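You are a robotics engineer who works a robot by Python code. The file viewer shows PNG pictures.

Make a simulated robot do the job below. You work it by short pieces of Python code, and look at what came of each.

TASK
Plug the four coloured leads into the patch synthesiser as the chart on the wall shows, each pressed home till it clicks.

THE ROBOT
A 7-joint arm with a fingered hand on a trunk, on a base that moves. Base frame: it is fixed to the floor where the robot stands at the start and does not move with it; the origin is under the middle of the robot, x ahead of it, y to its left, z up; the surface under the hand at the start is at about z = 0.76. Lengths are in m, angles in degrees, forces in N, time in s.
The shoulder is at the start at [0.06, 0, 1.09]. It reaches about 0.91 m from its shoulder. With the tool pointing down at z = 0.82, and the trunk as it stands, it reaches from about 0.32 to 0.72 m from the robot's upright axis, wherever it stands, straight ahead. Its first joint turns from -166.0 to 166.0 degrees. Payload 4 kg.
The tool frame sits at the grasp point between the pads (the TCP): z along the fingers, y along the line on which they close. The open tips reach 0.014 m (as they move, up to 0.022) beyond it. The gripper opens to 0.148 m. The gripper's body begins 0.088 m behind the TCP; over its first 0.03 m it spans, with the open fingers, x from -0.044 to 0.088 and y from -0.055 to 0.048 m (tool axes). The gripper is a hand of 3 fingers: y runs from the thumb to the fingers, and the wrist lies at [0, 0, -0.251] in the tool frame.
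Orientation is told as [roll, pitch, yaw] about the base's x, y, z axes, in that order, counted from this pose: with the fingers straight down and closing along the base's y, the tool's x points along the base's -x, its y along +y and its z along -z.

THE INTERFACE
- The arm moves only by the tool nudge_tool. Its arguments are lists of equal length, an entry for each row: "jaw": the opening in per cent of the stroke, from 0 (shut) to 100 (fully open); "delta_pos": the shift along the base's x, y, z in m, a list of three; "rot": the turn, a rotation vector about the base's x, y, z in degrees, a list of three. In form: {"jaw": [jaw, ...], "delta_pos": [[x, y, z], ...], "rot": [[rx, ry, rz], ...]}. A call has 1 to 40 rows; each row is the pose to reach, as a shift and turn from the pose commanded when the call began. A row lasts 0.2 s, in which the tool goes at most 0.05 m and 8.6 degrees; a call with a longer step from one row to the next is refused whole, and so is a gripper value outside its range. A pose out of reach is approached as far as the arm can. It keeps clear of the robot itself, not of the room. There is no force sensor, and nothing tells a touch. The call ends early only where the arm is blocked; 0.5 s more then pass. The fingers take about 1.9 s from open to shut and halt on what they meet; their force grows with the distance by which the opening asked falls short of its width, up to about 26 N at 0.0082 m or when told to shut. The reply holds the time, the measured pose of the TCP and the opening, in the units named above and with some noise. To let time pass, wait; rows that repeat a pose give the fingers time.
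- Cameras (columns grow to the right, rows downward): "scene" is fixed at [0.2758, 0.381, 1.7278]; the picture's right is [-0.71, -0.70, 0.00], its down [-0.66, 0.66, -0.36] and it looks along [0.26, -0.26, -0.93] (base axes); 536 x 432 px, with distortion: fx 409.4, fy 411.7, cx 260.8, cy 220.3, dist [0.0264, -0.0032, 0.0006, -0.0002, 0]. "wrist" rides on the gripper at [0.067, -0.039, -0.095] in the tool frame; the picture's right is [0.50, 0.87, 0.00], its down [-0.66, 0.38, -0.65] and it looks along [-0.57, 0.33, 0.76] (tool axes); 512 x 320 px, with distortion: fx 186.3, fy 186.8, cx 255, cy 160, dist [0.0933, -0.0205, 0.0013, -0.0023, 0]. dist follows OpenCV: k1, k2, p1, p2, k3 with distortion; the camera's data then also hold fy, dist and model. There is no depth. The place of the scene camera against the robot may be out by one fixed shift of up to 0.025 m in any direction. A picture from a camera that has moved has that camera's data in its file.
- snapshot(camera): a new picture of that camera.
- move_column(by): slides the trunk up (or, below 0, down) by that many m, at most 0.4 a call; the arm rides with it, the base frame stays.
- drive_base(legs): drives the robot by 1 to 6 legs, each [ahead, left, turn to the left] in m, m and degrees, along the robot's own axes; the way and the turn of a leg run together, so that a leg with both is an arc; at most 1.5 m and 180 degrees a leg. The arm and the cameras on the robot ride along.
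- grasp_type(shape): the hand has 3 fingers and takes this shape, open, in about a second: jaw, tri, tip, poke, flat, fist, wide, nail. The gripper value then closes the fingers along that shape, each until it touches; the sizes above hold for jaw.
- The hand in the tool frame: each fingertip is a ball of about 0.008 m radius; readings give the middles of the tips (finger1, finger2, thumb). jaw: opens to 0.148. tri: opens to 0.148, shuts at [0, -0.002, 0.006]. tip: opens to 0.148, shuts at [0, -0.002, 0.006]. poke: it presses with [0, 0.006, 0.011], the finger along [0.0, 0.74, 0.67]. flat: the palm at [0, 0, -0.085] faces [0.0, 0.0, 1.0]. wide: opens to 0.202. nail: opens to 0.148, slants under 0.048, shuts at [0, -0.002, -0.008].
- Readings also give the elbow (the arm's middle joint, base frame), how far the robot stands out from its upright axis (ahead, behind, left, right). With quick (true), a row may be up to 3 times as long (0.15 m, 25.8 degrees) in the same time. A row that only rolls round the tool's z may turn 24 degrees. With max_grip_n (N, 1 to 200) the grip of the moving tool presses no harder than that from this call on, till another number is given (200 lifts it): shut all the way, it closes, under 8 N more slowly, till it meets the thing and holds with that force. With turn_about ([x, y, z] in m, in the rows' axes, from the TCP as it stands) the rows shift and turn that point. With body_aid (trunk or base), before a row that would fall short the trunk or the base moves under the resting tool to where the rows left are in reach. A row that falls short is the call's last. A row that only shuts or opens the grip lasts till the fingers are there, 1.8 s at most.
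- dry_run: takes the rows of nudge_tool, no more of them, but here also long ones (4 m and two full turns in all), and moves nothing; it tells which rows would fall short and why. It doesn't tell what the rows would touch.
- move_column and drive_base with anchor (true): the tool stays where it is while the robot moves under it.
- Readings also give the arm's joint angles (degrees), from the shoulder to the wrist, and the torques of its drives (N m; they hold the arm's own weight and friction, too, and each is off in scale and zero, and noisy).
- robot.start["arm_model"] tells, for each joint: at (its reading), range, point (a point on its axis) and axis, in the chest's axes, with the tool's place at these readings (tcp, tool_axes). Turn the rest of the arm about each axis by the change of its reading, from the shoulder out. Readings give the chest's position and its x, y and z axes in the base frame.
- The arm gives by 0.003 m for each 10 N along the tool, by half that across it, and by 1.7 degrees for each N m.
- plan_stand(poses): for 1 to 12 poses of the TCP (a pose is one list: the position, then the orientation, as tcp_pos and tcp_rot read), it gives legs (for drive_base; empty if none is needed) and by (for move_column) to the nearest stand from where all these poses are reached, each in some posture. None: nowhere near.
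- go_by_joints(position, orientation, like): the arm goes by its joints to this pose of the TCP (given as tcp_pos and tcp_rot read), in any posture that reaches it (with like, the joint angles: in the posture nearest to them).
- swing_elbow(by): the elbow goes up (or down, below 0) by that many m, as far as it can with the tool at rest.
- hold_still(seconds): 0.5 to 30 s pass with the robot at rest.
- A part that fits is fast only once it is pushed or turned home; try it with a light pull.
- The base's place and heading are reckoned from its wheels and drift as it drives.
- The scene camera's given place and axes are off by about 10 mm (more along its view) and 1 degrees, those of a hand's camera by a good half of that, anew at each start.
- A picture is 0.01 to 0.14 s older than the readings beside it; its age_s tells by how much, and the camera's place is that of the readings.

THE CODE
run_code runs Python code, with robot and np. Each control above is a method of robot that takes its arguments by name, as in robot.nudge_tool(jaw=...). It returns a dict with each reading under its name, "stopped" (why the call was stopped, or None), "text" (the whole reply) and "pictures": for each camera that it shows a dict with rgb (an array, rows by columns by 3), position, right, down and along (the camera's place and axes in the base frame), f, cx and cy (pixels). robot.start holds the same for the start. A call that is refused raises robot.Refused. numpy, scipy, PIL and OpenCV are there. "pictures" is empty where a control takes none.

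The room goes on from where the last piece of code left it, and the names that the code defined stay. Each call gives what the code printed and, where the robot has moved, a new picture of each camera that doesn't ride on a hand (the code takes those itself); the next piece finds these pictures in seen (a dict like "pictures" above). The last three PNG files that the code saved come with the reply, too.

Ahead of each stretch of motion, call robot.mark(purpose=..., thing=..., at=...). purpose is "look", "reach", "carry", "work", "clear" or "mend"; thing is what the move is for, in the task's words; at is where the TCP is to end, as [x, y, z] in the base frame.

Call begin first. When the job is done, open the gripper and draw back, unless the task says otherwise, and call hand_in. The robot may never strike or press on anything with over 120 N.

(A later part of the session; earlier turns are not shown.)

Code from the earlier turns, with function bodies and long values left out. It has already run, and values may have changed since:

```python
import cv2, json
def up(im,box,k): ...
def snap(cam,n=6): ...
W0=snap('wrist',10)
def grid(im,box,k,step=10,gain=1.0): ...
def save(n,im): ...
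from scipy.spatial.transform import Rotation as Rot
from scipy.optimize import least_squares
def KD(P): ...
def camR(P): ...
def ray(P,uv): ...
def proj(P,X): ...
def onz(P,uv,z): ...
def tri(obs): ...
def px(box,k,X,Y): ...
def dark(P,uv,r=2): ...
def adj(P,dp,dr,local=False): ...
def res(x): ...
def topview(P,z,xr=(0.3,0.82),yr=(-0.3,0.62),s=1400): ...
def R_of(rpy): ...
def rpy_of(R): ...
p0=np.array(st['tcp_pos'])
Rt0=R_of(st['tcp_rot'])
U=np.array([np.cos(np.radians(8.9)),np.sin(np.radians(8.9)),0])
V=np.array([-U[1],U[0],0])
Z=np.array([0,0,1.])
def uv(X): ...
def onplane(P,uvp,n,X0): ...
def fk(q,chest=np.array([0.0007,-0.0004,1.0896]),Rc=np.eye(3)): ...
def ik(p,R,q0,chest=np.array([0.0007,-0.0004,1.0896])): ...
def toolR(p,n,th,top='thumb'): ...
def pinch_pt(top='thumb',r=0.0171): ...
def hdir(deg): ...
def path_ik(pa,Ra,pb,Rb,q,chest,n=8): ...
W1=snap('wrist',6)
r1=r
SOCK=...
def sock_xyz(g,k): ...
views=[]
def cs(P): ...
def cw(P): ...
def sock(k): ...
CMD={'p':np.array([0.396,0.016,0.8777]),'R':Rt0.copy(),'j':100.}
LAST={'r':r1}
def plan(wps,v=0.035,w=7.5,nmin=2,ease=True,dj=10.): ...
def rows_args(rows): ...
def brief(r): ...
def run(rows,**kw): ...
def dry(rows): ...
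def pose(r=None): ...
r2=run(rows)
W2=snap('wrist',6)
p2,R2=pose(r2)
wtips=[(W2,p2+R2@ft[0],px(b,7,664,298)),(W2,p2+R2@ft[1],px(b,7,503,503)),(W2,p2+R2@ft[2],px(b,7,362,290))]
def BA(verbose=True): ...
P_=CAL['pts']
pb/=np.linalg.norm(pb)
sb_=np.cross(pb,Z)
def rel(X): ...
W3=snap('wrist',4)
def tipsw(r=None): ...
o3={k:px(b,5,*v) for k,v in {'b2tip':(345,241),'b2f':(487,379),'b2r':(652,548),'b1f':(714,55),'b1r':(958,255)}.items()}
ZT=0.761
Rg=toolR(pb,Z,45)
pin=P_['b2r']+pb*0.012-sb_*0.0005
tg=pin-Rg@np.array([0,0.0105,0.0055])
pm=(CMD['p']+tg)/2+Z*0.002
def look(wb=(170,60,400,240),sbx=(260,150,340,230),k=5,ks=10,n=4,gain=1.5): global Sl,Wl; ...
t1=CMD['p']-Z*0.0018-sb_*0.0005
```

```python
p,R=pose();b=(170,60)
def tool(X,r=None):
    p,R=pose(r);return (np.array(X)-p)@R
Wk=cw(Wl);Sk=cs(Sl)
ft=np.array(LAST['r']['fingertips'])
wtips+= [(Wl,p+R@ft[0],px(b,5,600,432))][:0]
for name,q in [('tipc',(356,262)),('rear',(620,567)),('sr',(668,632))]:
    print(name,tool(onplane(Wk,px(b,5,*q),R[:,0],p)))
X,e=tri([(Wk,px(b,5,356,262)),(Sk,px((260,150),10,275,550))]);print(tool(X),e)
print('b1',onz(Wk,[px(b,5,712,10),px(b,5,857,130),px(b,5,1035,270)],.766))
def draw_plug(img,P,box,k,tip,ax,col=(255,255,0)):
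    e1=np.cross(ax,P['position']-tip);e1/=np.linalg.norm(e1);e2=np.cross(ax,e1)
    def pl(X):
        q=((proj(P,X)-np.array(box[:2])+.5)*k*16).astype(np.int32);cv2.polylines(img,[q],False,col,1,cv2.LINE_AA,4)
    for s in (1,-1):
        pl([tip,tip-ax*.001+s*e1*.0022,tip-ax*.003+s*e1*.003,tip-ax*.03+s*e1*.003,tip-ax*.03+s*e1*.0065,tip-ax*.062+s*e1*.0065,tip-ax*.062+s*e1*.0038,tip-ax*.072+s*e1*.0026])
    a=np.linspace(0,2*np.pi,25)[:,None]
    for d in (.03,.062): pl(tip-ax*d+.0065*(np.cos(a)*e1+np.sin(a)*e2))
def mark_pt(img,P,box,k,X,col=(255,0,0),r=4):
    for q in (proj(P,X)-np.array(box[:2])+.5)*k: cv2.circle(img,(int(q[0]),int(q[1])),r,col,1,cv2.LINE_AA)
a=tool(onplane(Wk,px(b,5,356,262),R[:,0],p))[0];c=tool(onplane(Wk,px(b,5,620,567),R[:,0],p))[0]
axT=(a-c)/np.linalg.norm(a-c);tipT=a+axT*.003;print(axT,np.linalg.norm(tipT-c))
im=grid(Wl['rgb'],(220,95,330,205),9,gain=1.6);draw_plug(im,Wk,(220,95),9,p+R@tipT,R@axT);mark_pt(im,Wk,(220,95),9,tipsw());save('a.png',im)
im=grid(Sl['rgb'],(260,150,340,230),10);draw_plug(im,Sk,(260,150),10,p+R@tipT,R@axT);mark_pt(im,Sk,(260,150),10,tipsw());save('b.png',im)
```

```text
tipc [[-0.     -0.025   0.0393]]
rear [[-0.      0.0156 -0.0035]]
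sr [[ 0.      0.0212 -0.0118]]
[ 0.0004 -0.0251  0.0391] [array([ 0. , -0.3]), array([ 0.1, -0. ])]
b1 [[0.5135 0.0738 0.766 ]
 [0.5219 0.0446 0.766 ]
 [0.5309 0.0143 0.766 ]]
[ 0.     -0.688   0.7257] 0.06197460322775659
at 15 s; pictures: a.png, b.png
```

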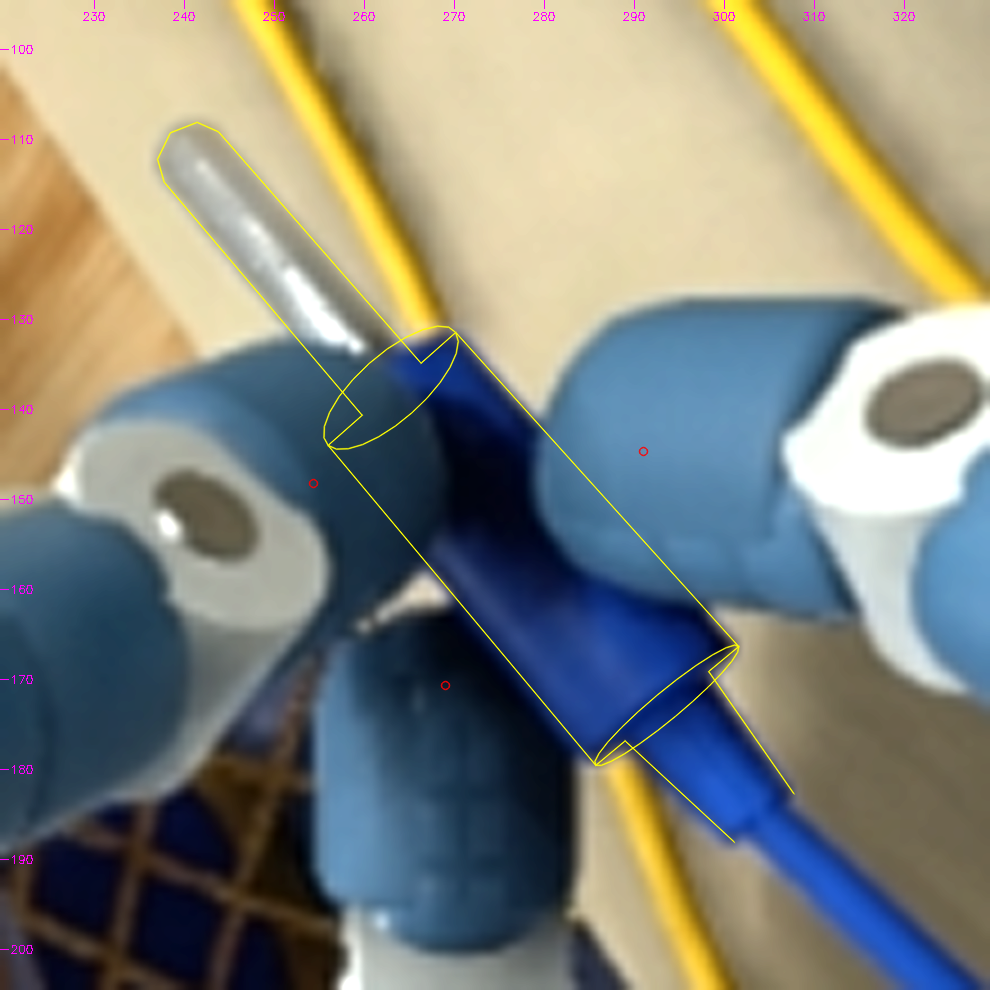

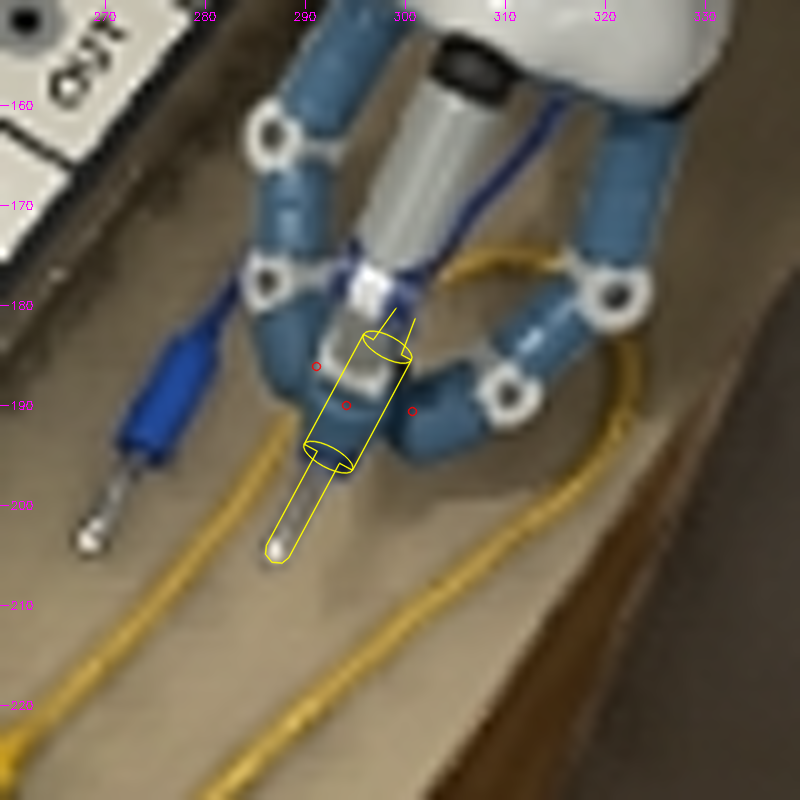

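```python
def handpts(j,tipT=None,axT=None):
    r=.008+j*.00074;pts=[]
    for a in np.radians([30,150,270]):
        e=np.array([np.cos(a),np.sin(a),0])
        dj=np.array([r+.013-.02*(r-.014),-.013]);mj=np.array([.047+.30*(r-.014),-.040-.15*(r-.014)])
        for rr,zz,rad in [(r,.006,.008),(dj[0],dj[1],.009),((dj[0]+mj[0])/2,(dj[1]+mj[1])/2,.009),(mj[0],mj[1],.011),((mj[0]+.032)/2,-.068,.01),(.032,-.095,.014)]:
            pts.append(np.r_[e*rr+[0,0,zz],rad])
    pts+=[[0,0,-.12,.046],[0,0,-.18,.036],[0,0,-.251,.042],[.071,-.041,-.10,.017],[.05,-.03,-.115,.01]]
    return np.array(pts)
PLUGGED={}
def clear(p,R,j,skip=()):
    H=handpts(j);X=uv(p+H[:,:3]@R.T);rad=H[:,3]
    s=uv(sock('SLOW'));lo=np.array([s[0]-.041,s[1]-.262,.75]);hi=np.array([s[0]+.118,s[1]+.043,s[2]+.001])
    d={'table':np.where(X[:,0]>.40,X[:,2]-ZT,1)-rad,'back':.748-X[:,0]-rad,'right':X[:,1]+.278-rad,'box':np.linalg.norm(np.maximum(0,np.maximum(lo-X,X-hi)),axis=1)-rad}
    for k in PLUGGED:
        if k in skip: continue
        c=uv(sock(k));d[k]=np.linalg.norm(np.c_[X[:,:2]-c[:2],np.maximum(0,X[:,2]-c[2]-.045)],axis=1)-rad-.0065
    return {k:(v.min(),int(v.argmin())) for k,v in d.items()}
def check(rows,skip=()):
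    cl=[clear(*r,skip) for r in rows]
    print('rows',len(rows),{k:(round(min(c[k][0] for c in cl)*1000),int(np.argmin([c[k][0] for c in cl])),cl[int(np.argmin([c[k][0] for c in cl]))][k][1]) for k in cl[0]})
def upright(axT,lean):
    # tool rotation that makes the held plug point down, the hand leaning toward azimuth lean
    n=np.array([0,0,-1.]);n=n-axT*(n@axT);n/=np.linalg.norm(n)
    A=np.c_[axT,n,np.cross(axT,n)];B=np.c_[-Z,hdir(lean),np.cross(-Z,hdir(lean))]
    return B@A.T
def mid(Ra,Rb,s): return Rot.from_rotvec(Rot.from_matrix(Rb@Ra.T).as_rotvec()*s).as_matrix()@Ra
Ri=upright(axT,186);ti=sock('FIN')+Z*.015-Ri@tipT
pm=(CMD['p']+ti)/2;pm[2]=0.895
rows=plan([(pm,mid(CMD['R'],Ri,.5),9),(ti+Z*.012,Ri,9),(ti,Ri,9)],v=.03,w=7.5)
check(rows);print([ (uv(p+R@tipT)[[0,2]]).round(3).tolist() for p,R,j in rows]);dry(rows)
```

```text
rows 18 {'table': (54, 0, 6), 'back': (79, 16, 0), 'right': (6, 0, 20), 'box': (35, 0, 3)}
[[0.474, 0.821], [0.482, 0.829], [0.491, 0.837], [0.5, 0.844], [0.51, 0.85], [0.52, 0.854], [0.531, 0.857], [0.542, 0.857], [0.554, 0.855], [0.568, 0.852], [0.584, 0.85], [0.6, 0.848], [0.617, 0.846], [0.632, 0.844], [0.645, 0.843], [0.655, 0.842], [0.659, 0.841], [0.659, 0.829]]
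every row is in reach
fingertips at the last pose, as now bent (base frame): [[0.663, 0.02, 0.878], [0.666, -0.006, 0.878], [0.65, 0.005, 0.866]]
at 15 s; pictures: scene
```

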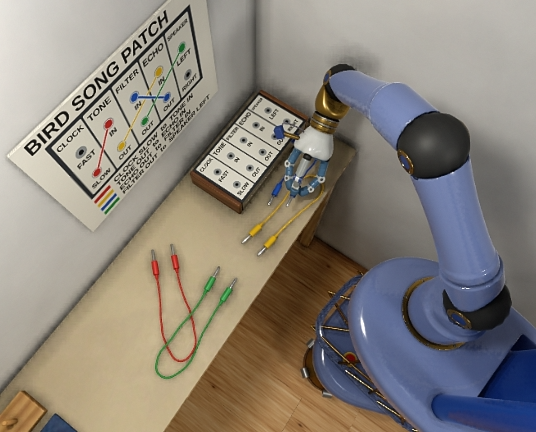

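```python
robot.mark(purpose='carry',thing='blue lead',at=list(ti-Z*.035))
r5=run(rows)
look(wb=(130,20,400,240),sbx=(200,90,350,230),k=4,ks=7);W5,S5=Wl,Sl
im=grid(Wl['rgb'],(130,20,400,240),4,gain=1.3);p,R=pose();draw_plug(im,cw(Wl),(130,20),4,p+R@tipT,R@axT);mark_pt(im,cw(Wl),(130,20),4,[sock(k) for k in SOCK]);save('a.png',im)
```

```text
t 19.3 stop None tcp [0.6553 0.0059 0.8782] err mm [-2.3 -0.1  0.7] rot err [-0.1  0.3 -0.2] w 0.0173
  tips [[0.0126, 0.0055, 0.0049], [-0.0131, 0.0056, 0.0055], [-0.0001, -0.0131, 0.0035]] 
  q [2.5, 20.9, 1.2, 109.2, 32.6, 8.2, -37.9] tq [0.34, -13.58, -0.03, -6.09, 0.13, -0.7, -0.08] elbow [0.2142, -0.0076, 1.2418] chest [-0.0005, -0.0004, 0.9398]
at 19 s; pictures: scene, b.png, a.png
```

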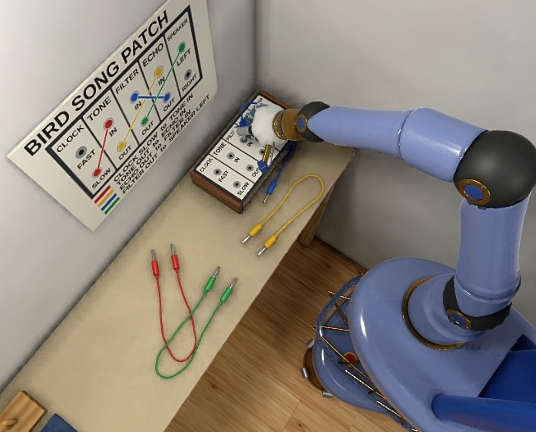

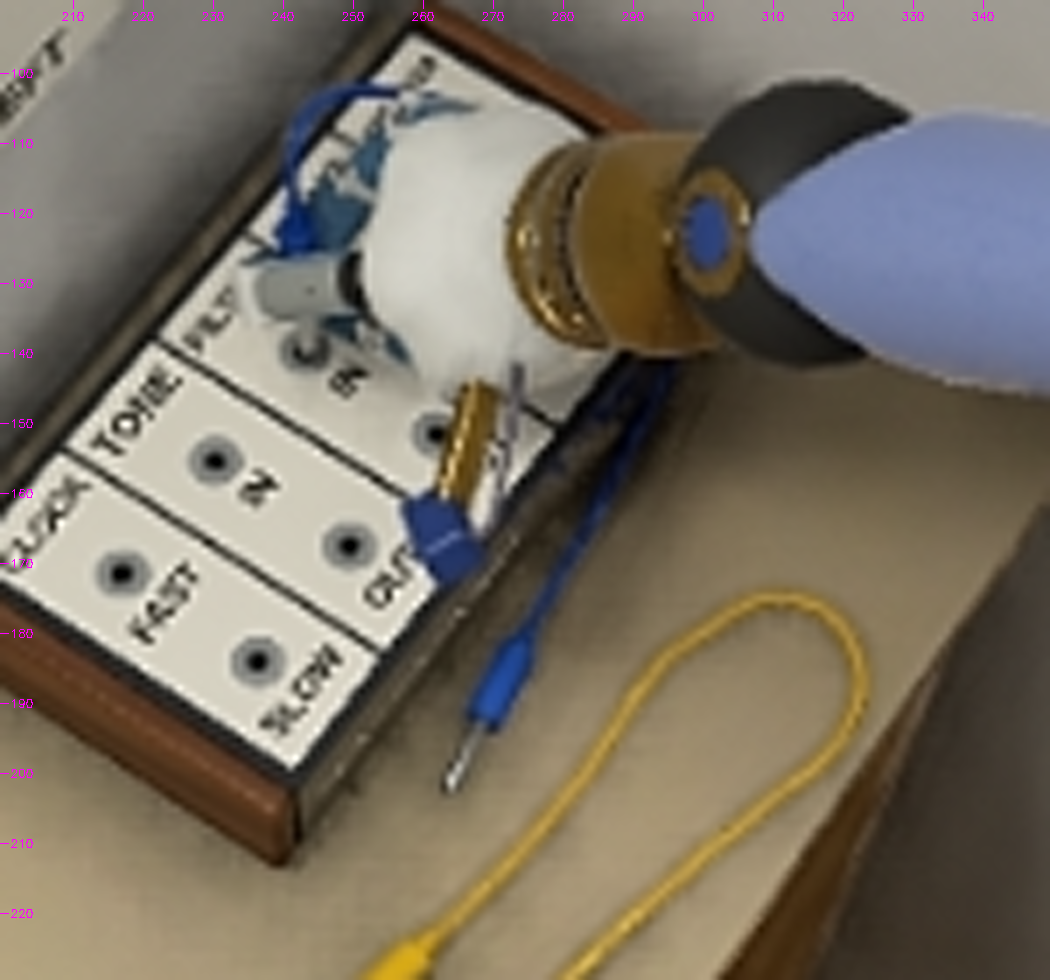

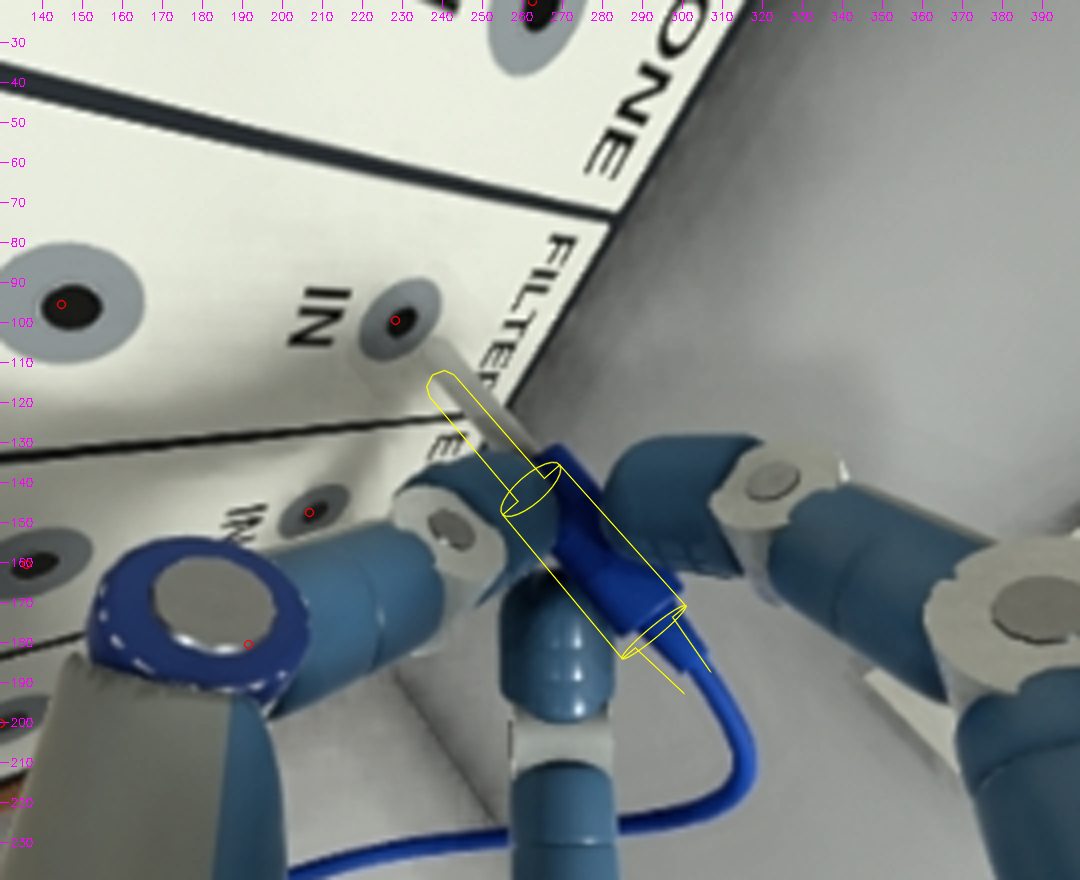

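```python
CT=(W0['position']-p0)@Rt0; 
RcT=np.array([[0.5,0.8660254,0],[-0.6545,0.3779,-0.6549],[-0.5672,0.3275,0.7557]]).T
print(CT,Rt0.T@camR(W0),R_of(r2['tcp_rot']).T@camR(W2),(W2['position']-p2)@R2,(W1['position']-np.array(r1['tcp_pos']))@Rt0)
CT=np.array([0.0672,-0.0388,-0.095]);u_,_,v_=np.linalg.svd(RcT);RcT=u_@v_
def toolpose(W):
    R=camR(W)@RcT.T;return W['position']-R@CT,R
print(toolpose(W5)[0],pose()[0],rpy_of(toolpose(W5)[1]),LAST['r']['tcp_rot'])
def find_socks(W,ks,show=True):
    Q=cw(W);out={};tiles=[]
    for k in ks:
        c=sock(k);g=np.arange(-.014,.014,.0002);A,B=np.meshgrid(g,g)
        X=c+A.ravel()[:,None]*U+B.ravel()[:,None]*V
        q=proj(Q,X).reshape(*A.shape,2).astype(np.float32)
        t=cv2.remap(W['rgb'],q[...,0],q[...,1],cv2.INTER_CUBIC,borderValue=(255,255,255));G=cv2.cvtColor(t,cv2.COLOR_RGB2GRAY).astype(np.float32)
        Gs=cv2.GaussianBlur(G,(0,0),8);Gs[np.hypot(A,B)>.006]=999;i,j=np.unravel_index(Gs.argmin(),G.shape);a,b_=A[i,j],B[i,j]
        for _ in range(4):
            d=np.hypot(A-a,B-b_);lo=np.median(G[d<.0015]);hi=np.median(G[(d>.005)&(d<.007)])
            w=np.clip((hi*.8+lo*.2-G)/(.6*(hi-lo)+1e-6),0,1)*(d<.0048);a,b_=(A*w).sum()/w.sum(),(B*w).sum()/w.sum()
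        out[k]=proj(Q,c+a*U+b_*V)[0]
        t=cv2.resize(t,None,fx=2,fy=2);cv2.circle(t,(int((a+.014)/.0001+1),int((b_+.014)/.0001+1)),33,(255,0,0),1);cv2.putText(t,k,(3,15),0,.5,(255,0,255));tiles.append(t)
        print(k,'off mm',round(a*1000,1),round(b_*1000,1),'dia',round(2*np.sqrt(w.sum()*4e-8/np.pi)*1000,1))
    if show: save('c.png',np.hstack(tiles))
    return out
o5=find_socks(W5,['FIN','FOUT','EIN','EOUT','TIN'])
views.append(('w',W5,o5));views.append(('w',W3,o3));BA()
```

```text
[ 0.0678 -0.0389 -0.0945] [[ 0.4986 -0.6546 -0.5682]
 [ 0.8668  0.3778  0.3254]
 [ 0.0016 -0.6548  0.7558]] [[ 0.4992 -0.6561 -0.566 ]
 [ 0.8665  0.3789  0.325 ]
 [ 0.0012 -0.6527  0.7576]] [ 0.0666 -0.0391 -0.0952] [ 0.0677 -0.0394 -0.0958]
[0.6565 0.0072 0.8769] [0.6553 0.0059 0.8782] [ 43.2102  -0.016  -84.1873] [43.2, -0.1, -84.2]
FIN off mm 1.9 -0.6 dia 7.1
FOUT off mm 1.4 -0.5 dia 7.3
EIN off mm 1.9 -0.6 dia 7.1
EOUT off mm 1.4 -0.9 dia 7.1
TIN off mm 2.0 0.4 dia 7.3
s 36 rms 0.29 jit [0. 0. 0.] [-0.  0.  0.]
w 35 rms 0.28 jit [ 0.  -0.3 -0.1] [ 0.04  0.01 -0.  ]
w 24 rms 0.27 jit [0.  0.2 0.2] [-0.04  0.01  0.02]
w 8 rms 0.45 jit [-0.1  0.1 -0.3] [-0.01 -0.01 -0.03]
w 5 rms 0.12 jit [-0.1 -0.   0. ] [-0.   -0.01  0.  ]
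w 5 rms 0.25 jit [ 0.  -0.1  0. ] [ 0.01 -0.   -0.  ]
tip [-1.1 -0.8] tip [ 0.7 -0.3] tip [-1.  -0.6] tip [0.7 1.4] wtip [-1.7  1. ] wtip [ 0.5 -5.4] wtip [2.3 1.4] 
scene [-0.0168 -0.0015 -0.0224] [ 0.0214  0.9185 -0.7099] wrist [-0.0113 -0.0048  0.0052] [-0.2083 -0.0307 -0.2331]
zplug 0.7670451061930776 grid [0.5921 0.105  0.8149 0.158  0.058  0.0541]
sd [0.0043 0.0039 0.0038 0.0042 0.0047 0.0025 0.0005 0.0006 0.0005 0.0018 0.002  0.002  0.0008 0.0006 0.0005 0.0007 0.0026 0.0003 0.0002]
at 19 s; pictures: c.png
```

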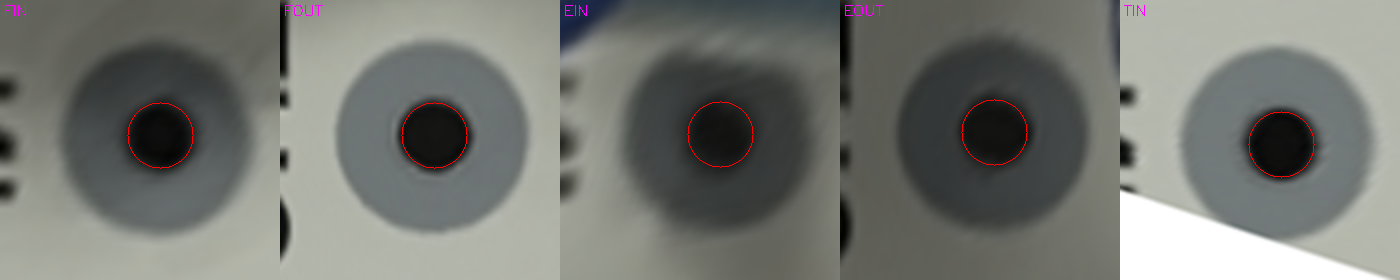

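```python
b=(215,85)
save('a.png',grid(W5['rgb'],(215,85,325,195),9,gain=1.5))
im=grid(S5['rgb'],(225,105,275,160),16,gain=1.3);p,R=toolpose(W5);draw_plug(im,cs(S5),(225,105),16,p+R@tipT,R@axT);save('b.png',im)
```

```text
at 19 s; pictures: a.png, b.png
```

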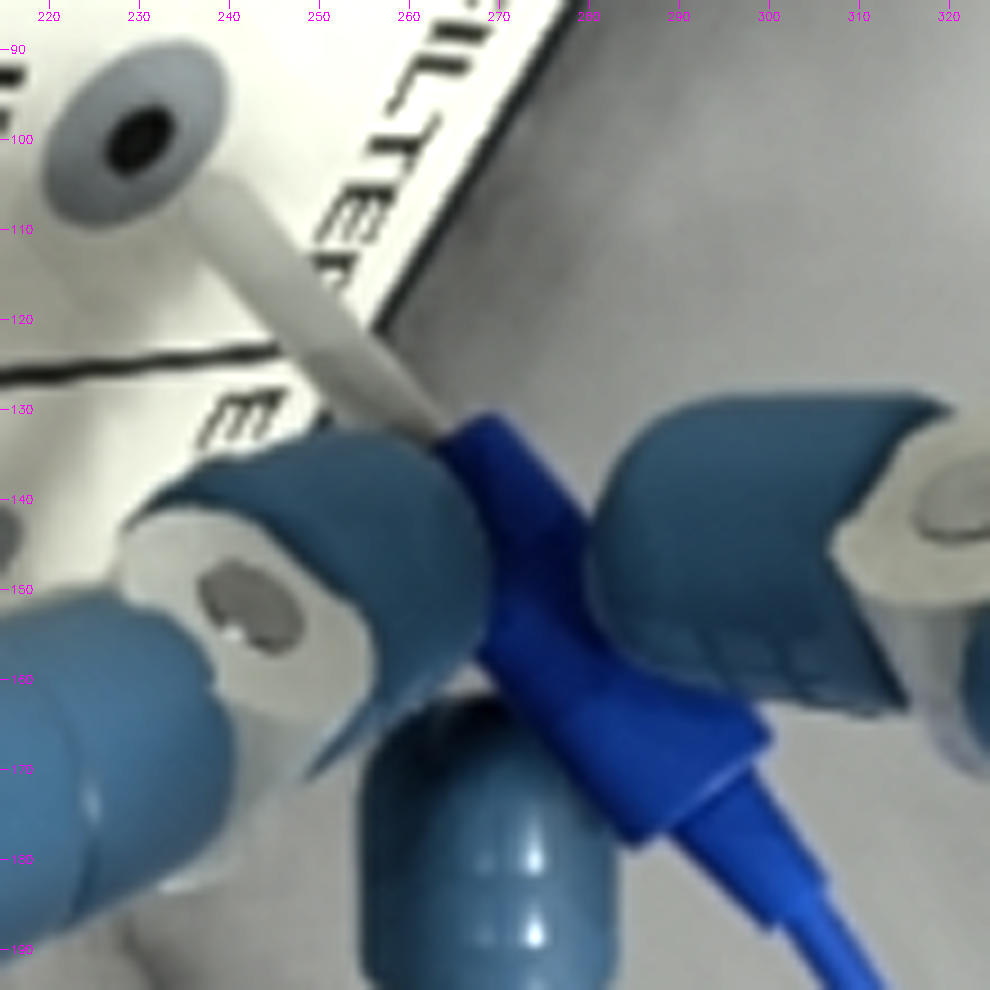

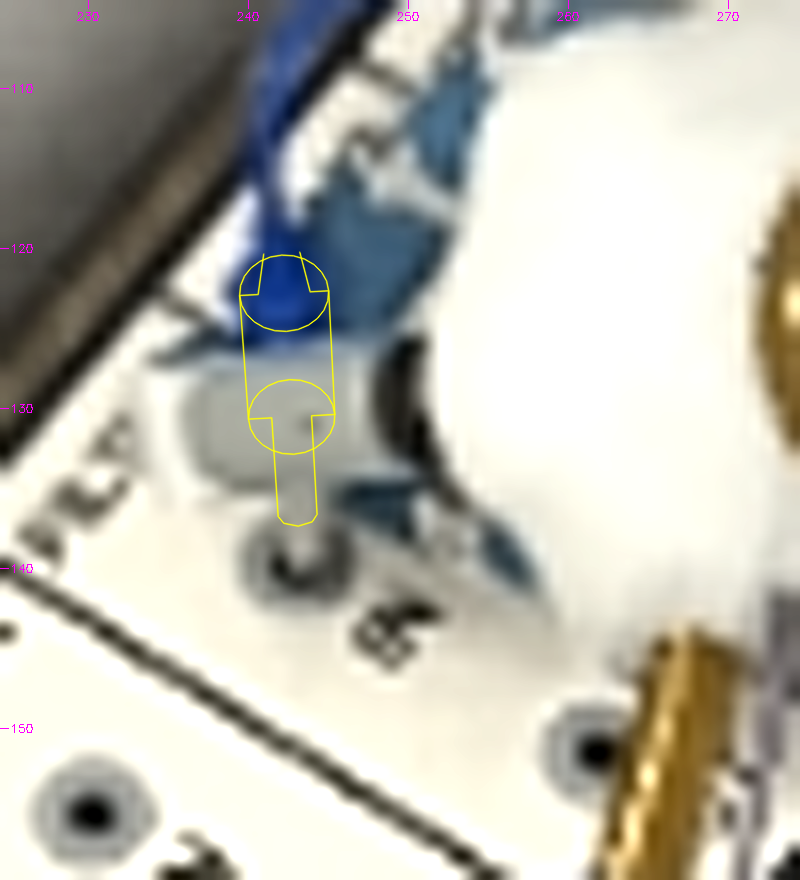

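```python
def fit_plug(W,obs,tip0,ax0,ft=None,sig_len=.0006):
    """obs: (cam, uv, s, sigma); returns tip and axis in the tool frame"""
    p,R=toolpose(W)
    def unpack(x):
        a=ax0+x[3:6];return x[:3],a/np.linalg.norm(a)
    def f(x):
        t,a=unpack(x);r=[[x[3:6]@ax0*100],x[3:6]/.3,(x[:3]-tip0)/.02]
        for P,u_,s,sg in obs: r.append((proj(P,p+R@(t-a*s))[0]-u_)/sg)
        if ft is not None:
            m=(ft[0]+ft[1])/2;c=t+a*((m-t)@a);e=(ft[0]-ft[1]);e/=np.linalg.norm(e);r.append([(c-m)@e/.0005])
        return np.concatenate(r)
    o=least_squares(f,np.r_[tip0,0,0,0],x_scale=.001);t,a=unpack(o.x)
    print('tip',t,'ax',a,'res',o.fun[7:].round(1));return t,a
b=(215,85);Wk=cw(W5);Sk=cs(S5)
tipT,axT=fit_plug(W5,[(Wk,px(b,9,217,207),.003,.6),(Wk,px(b,9,704,793),.062,.5),(Wk,px(b,9,800,903),.0715,.7),(Sk,px((225,105),16,296,545),.003,.6)],tipT,axT,np.array(LAST['r']['fingertips']))
p,R=toolpose(W5);print('axis world',R@axT,'tip-sock mm',(p+R@tipT-sock('FIN'))*1000)
im=grid(W5['rgb'],(215,85,325,195),9,gain=1.5);draw_plug(im,Wk,b,9,p+R@tipT,R@axT);mark_pt(im,Wk,b,9,sock('FIN'));save('a.png',im)
```

```text
tip [ 0.0045 -0.0312  0.0386] ax [ 0.09   -0.7669  0.6354] res [ 0.5  0.5  0.5  0.3 -1.1 -0.7  0.8  0.8  0.3]
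axis world [-0.1324  0.0767 -0.9882] tip-sock mm [-6.7546  4.6456 12.5538]
at 19 s; pictures: a.png
```

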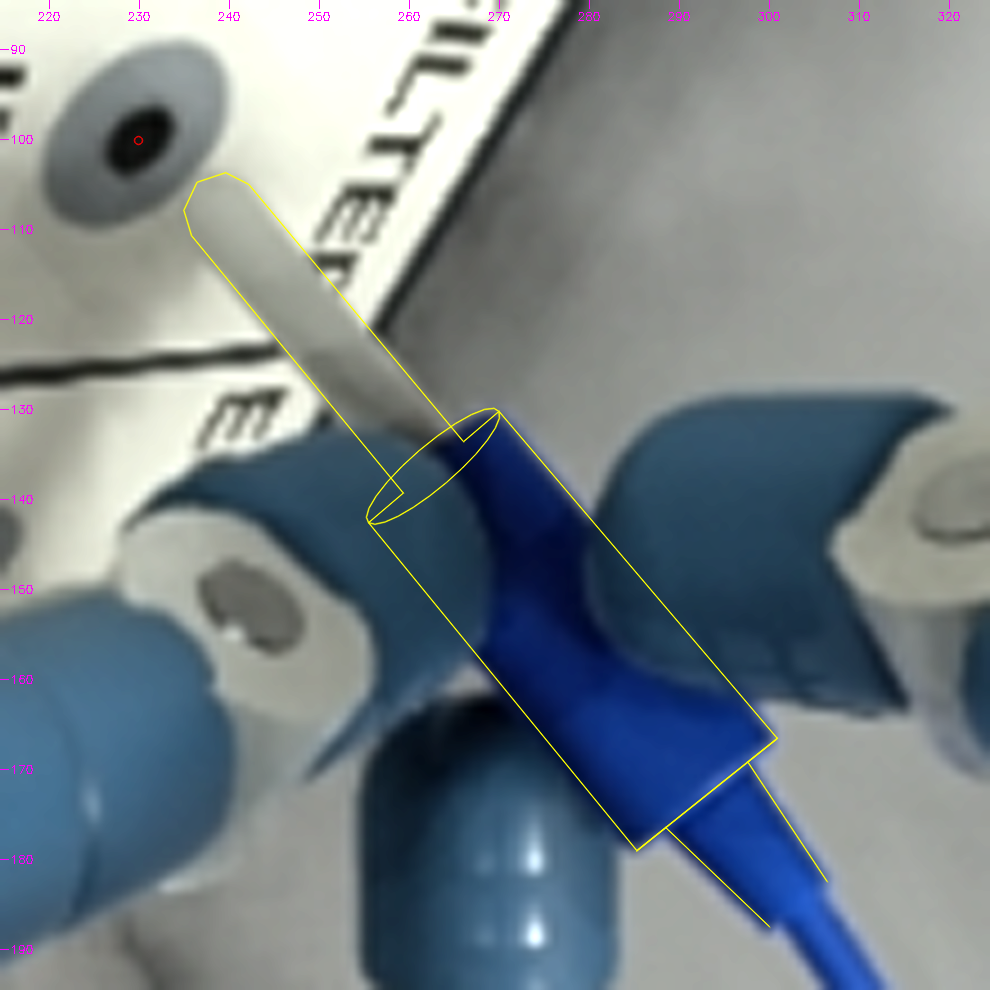

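```python
def align(a,b_):
    c=np.cross(a,b_);return Rot.from_rotvec(c/np.linalg.norm(c)*np.arcsin(np.linalg.norm(c))).as_matrix()
pm_=(toolpose(W5)[0]+pose()[0])/2;off=pm_-CMD['p'];print(off)
Rn=align(R@axT,-Z)@CMD['R'];tn=sock('FIN')+Z*.004-Rn@tipT-off*0.5
rows=plan([(tn,Rn,9)],v=.008,w=4);check(rows)
r6=run(rows)
def look_in(k,wb=(205,75,325,195),sb2=None):
    global Wl,Sl
    Wl=snap('wrist',4);Sl=snap('scene',6);p,R=toolpose(Wl)
    im=grid(Wl['rgb'],wb,8,gain=1.3);raw=im.copy();draw_plug(im,cw(Wl),wb[:2],8,p+R@tipT,R@axT);mark_pt(im,cw(Wl),wb[:2],8,sock(k));save('a.png',np.hstack([raw,im]))
    c=proj(cs(Sl),sock(k))[0].round().astype(int);bx=(c[0]-22,c[1]-32,c[0]+22,c[1]+14);print('scene box',bx)
    im=grid(Sl['rgb'],bx,14,gain=1.1);raw=im.copy();draw_plug(im,cs(Sl),bx[:2],14,p+R@tipT,R@axT);mark_pt(im,cs(Sl),bx[:2],14,sock(k));save('b.png',np.hstack([raw,im]))
    print('axis',R@axT,'tip-sock mm',((p+R@tipT-sock(k))*1000).round(1),'pic-cmd',((p-CMD['p'])*1000).round(1))
look_in('FIN')
```

```text
[-0.0017  0.0006  0.0001]
rows 4 {'table': (84, 3, 12), 'back': (79, 0, 0), 'right': (132, 0, 9), 'box': (29, 3, 12)}
t 20.6 stop None tcp [0.6567 0.0064 0.8669] err mm [-0.6  0.4 -0.8] rot err [0.1 0.1 0. ] w 0.0173
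  tips [[0.0126, 0.0055, 0.0049], [-0.0131, 0.0056, 0.0055], [-0.0001, -0.0131, 0.0035]] 
  q [17.7, 22.7, 21.1, 116.0, 33.1, -10.0, -45.2] tq [0.56, -12.3, 0.91, -5.64, -0.17, -0.78, -0.03] elbow [0.2193, -0.0382, 1.2391] chest [-0.0001, -0.0004, 0.9404]
scene box (np.int64(221), np.int64(108), np.int64(265), np.int64(154))
axis [ 0.0016  0.003  -1.    ] tip-sock mm [1.4 0.5 2.3] pic-cmd [ 0.6  0.7 -1.6]
at 21 s; pictures: scene, a.png, b.png
```

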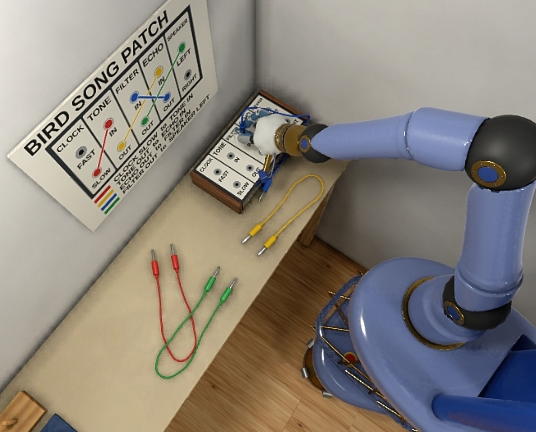

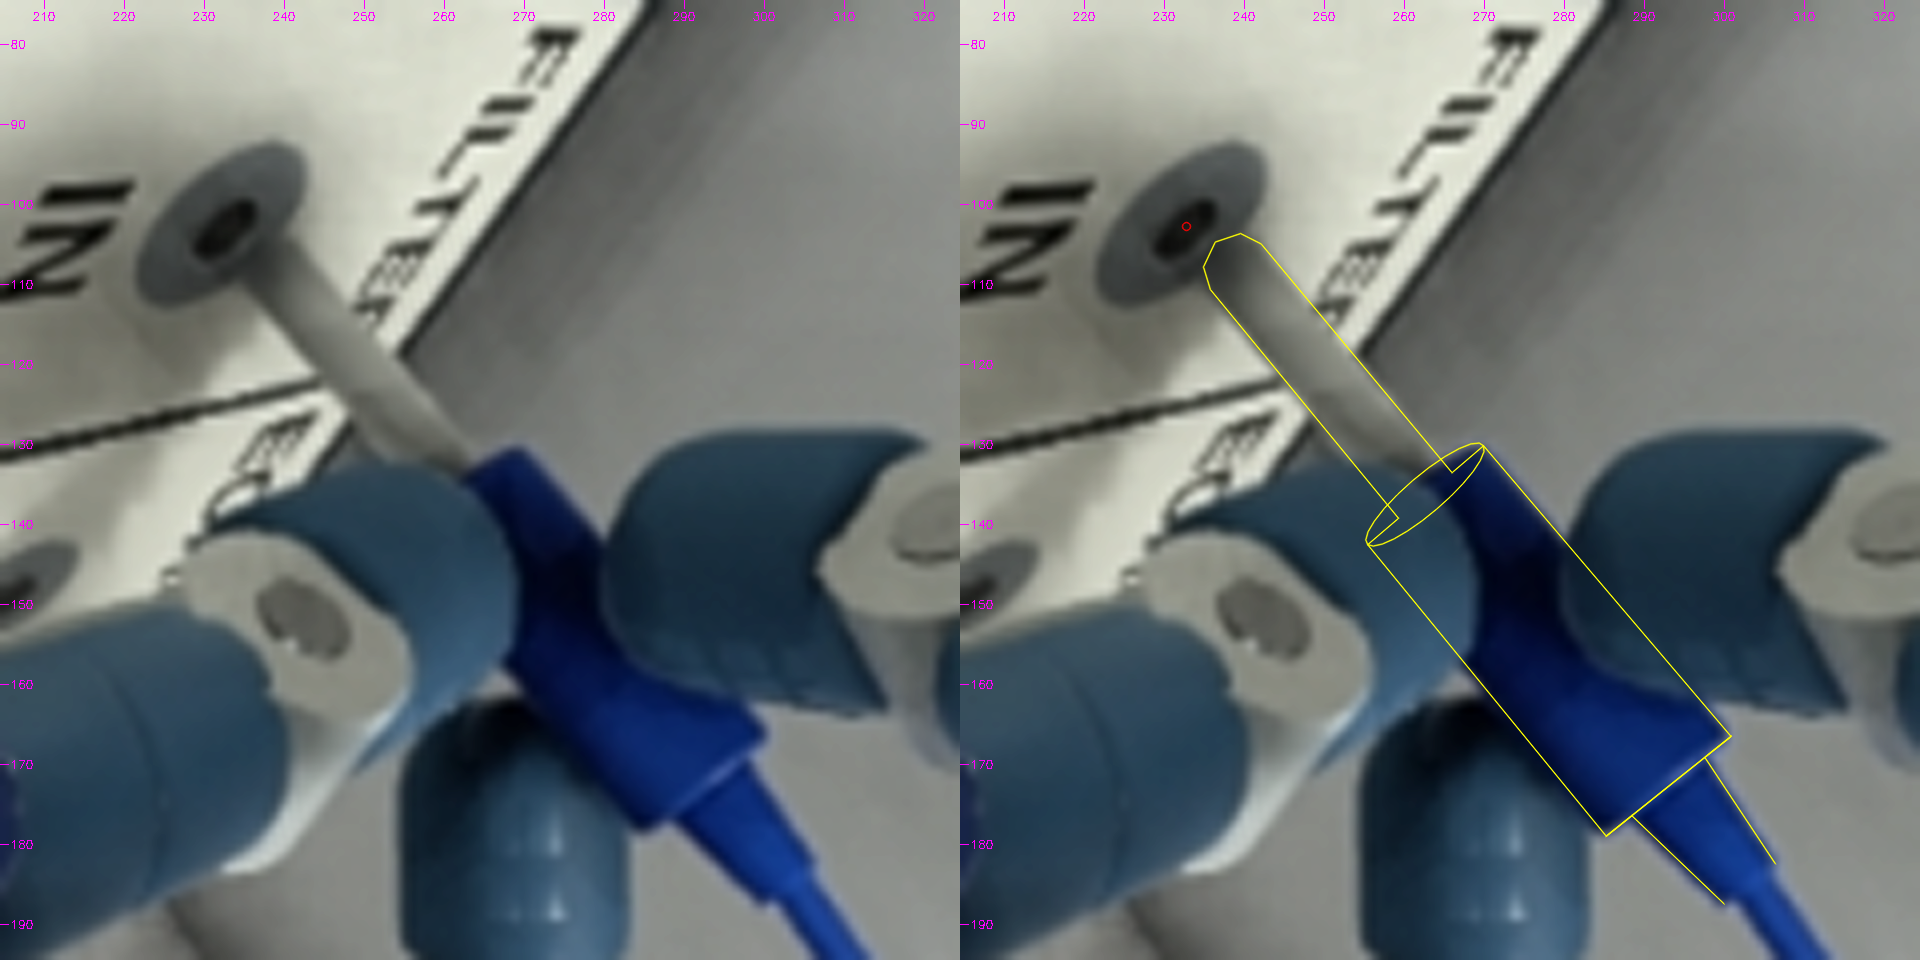

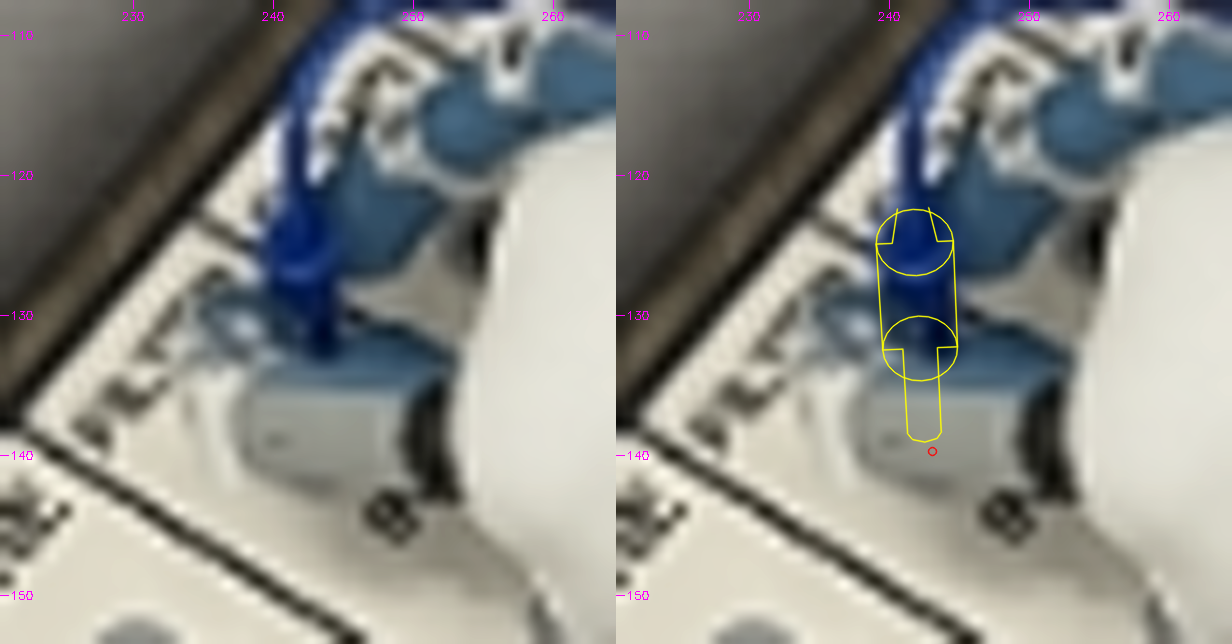

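```python
t1=CMD['p']+np.array([-.0007,-.0004,-.002]);t2=t1-Z*.007
r=run([(t1,Rn,9),(t1-Z*.0035,Rn,9),(t2,Rn,9)])
look_in('FIN')
```

```text
t 21.6 stop None tcp [0.656  0.0059 0.8587] err mm [-0.6  0.3  0. ] rot err [0.2 0.1 0. ] w 0.0173
  tips [[0.0126, 0.0055, 0.0049], [-0.0131, 0.0056, 0.0055], [-0.0001, -0.0131, 0.0035]] 
  q [19.1, 24.0, 22.7, 116.5, 31.5, -11.5, -44.3] tq [0.53, -12.38, 1.23, -5.34, -0.21, -0.79, -0.01] elbow [0.2212, -0.042, 1.2347] chest [-0.0, -0.0006, 0.9404]
scene box (np.int64(221), np.int64(108), np.int64(265), np.int64(154))
axis [ 0.0016  0.0029 -1.    ] tip-sock mm [ 0.3 -0.1 -5.7] pic-cmd [ 0.3  0.5 -0.6]
at 22 s; pictures: scene, a.png, b.png
```

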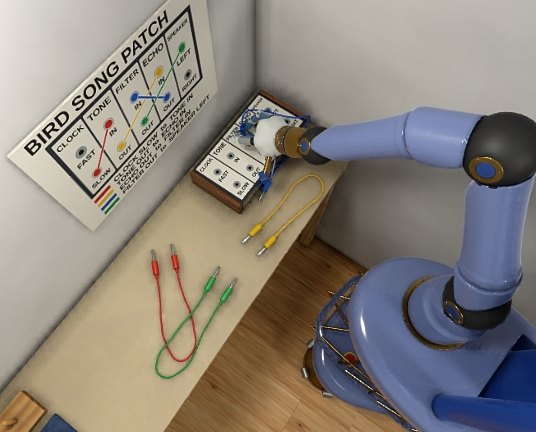

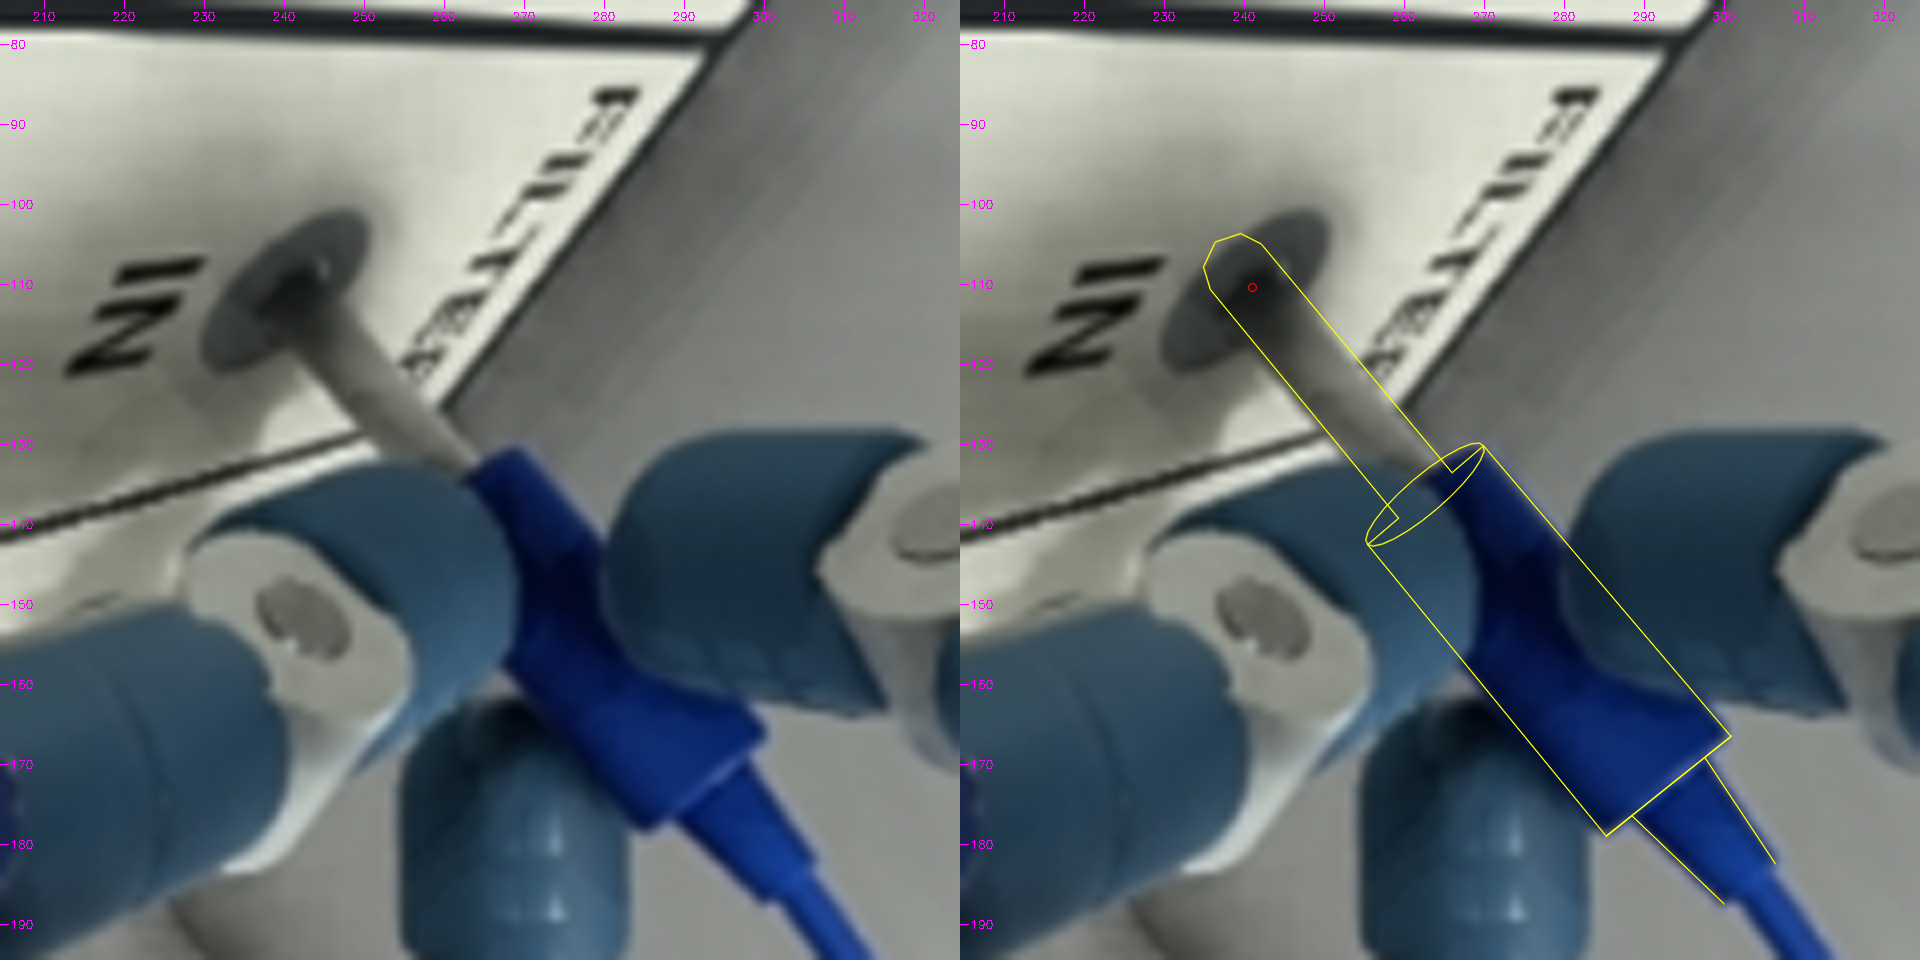

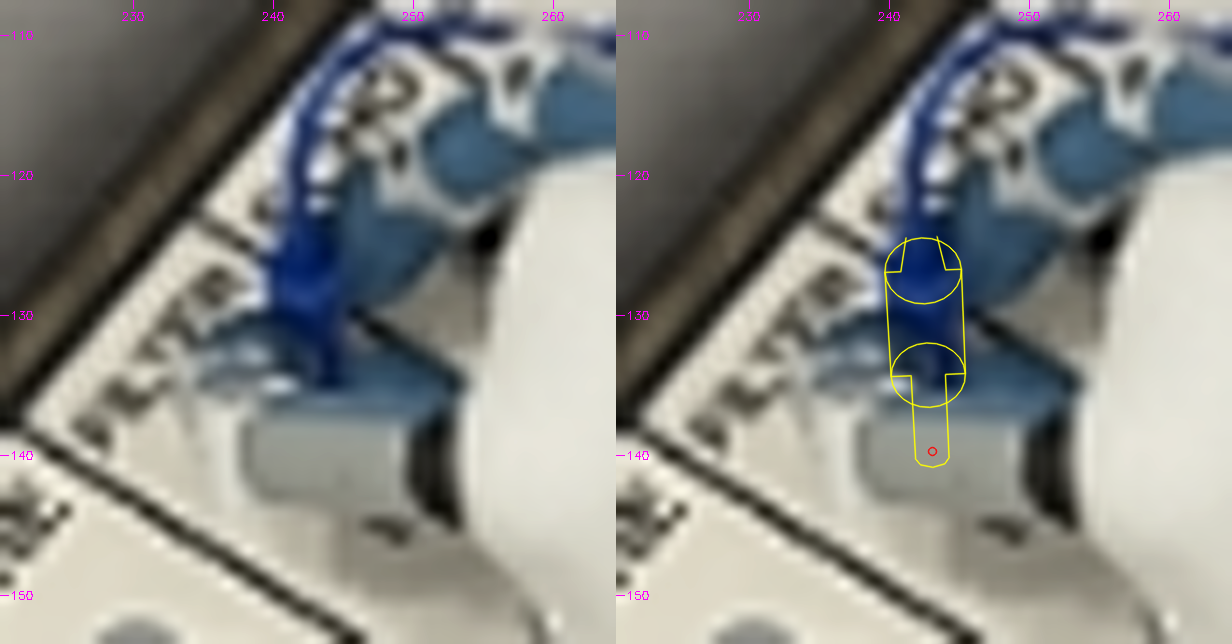

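```python
t3=CMD['p']-Z*.014
rows=plan([(t3,Rn,9)],v=.005,ease=False);check(rows)
r=run(rows)
look_in('FIN')
```

```text
rows 3 {'table': (61, 2, 12), 'back': (80, 0, 0), 'right': (135, 0, 9), 'box': (6, 2, 12)}
t 22.5 stop None tcp [0.6556 0.0054 0.8457] err mm [-1.  -0.2  1. ] rot err [ 0.1  0.  -0.1] w 0.0175
  tips [[0.0115, 0.0073, 0.0049], [-0.013, 0.0064, 0.005], [-0.0001, -0.0131, 0.0035]] 
  q [20.6, 25.8, 24.5, 117.1, 29.4, -13.9, -43.1] tq [0.35, -10.68, 1.19, -4.39, -0.13, -0.36, -0.04] elbow [0.2296, -0.0477, 1.2281] chest [-0.0005, -0.0006, 0.9405]
scene box (np.int64(221), np.int64(108), np.int64(265), np.int64(154))
axis [ 0.0053  0.0021 -1.    ] tip-sock mm [ -0.2  -1.7 -18. ] pic-cmd [-0.4 -1.1  1. ]
at 23 s; pictures: scene, a.png, b.png
```

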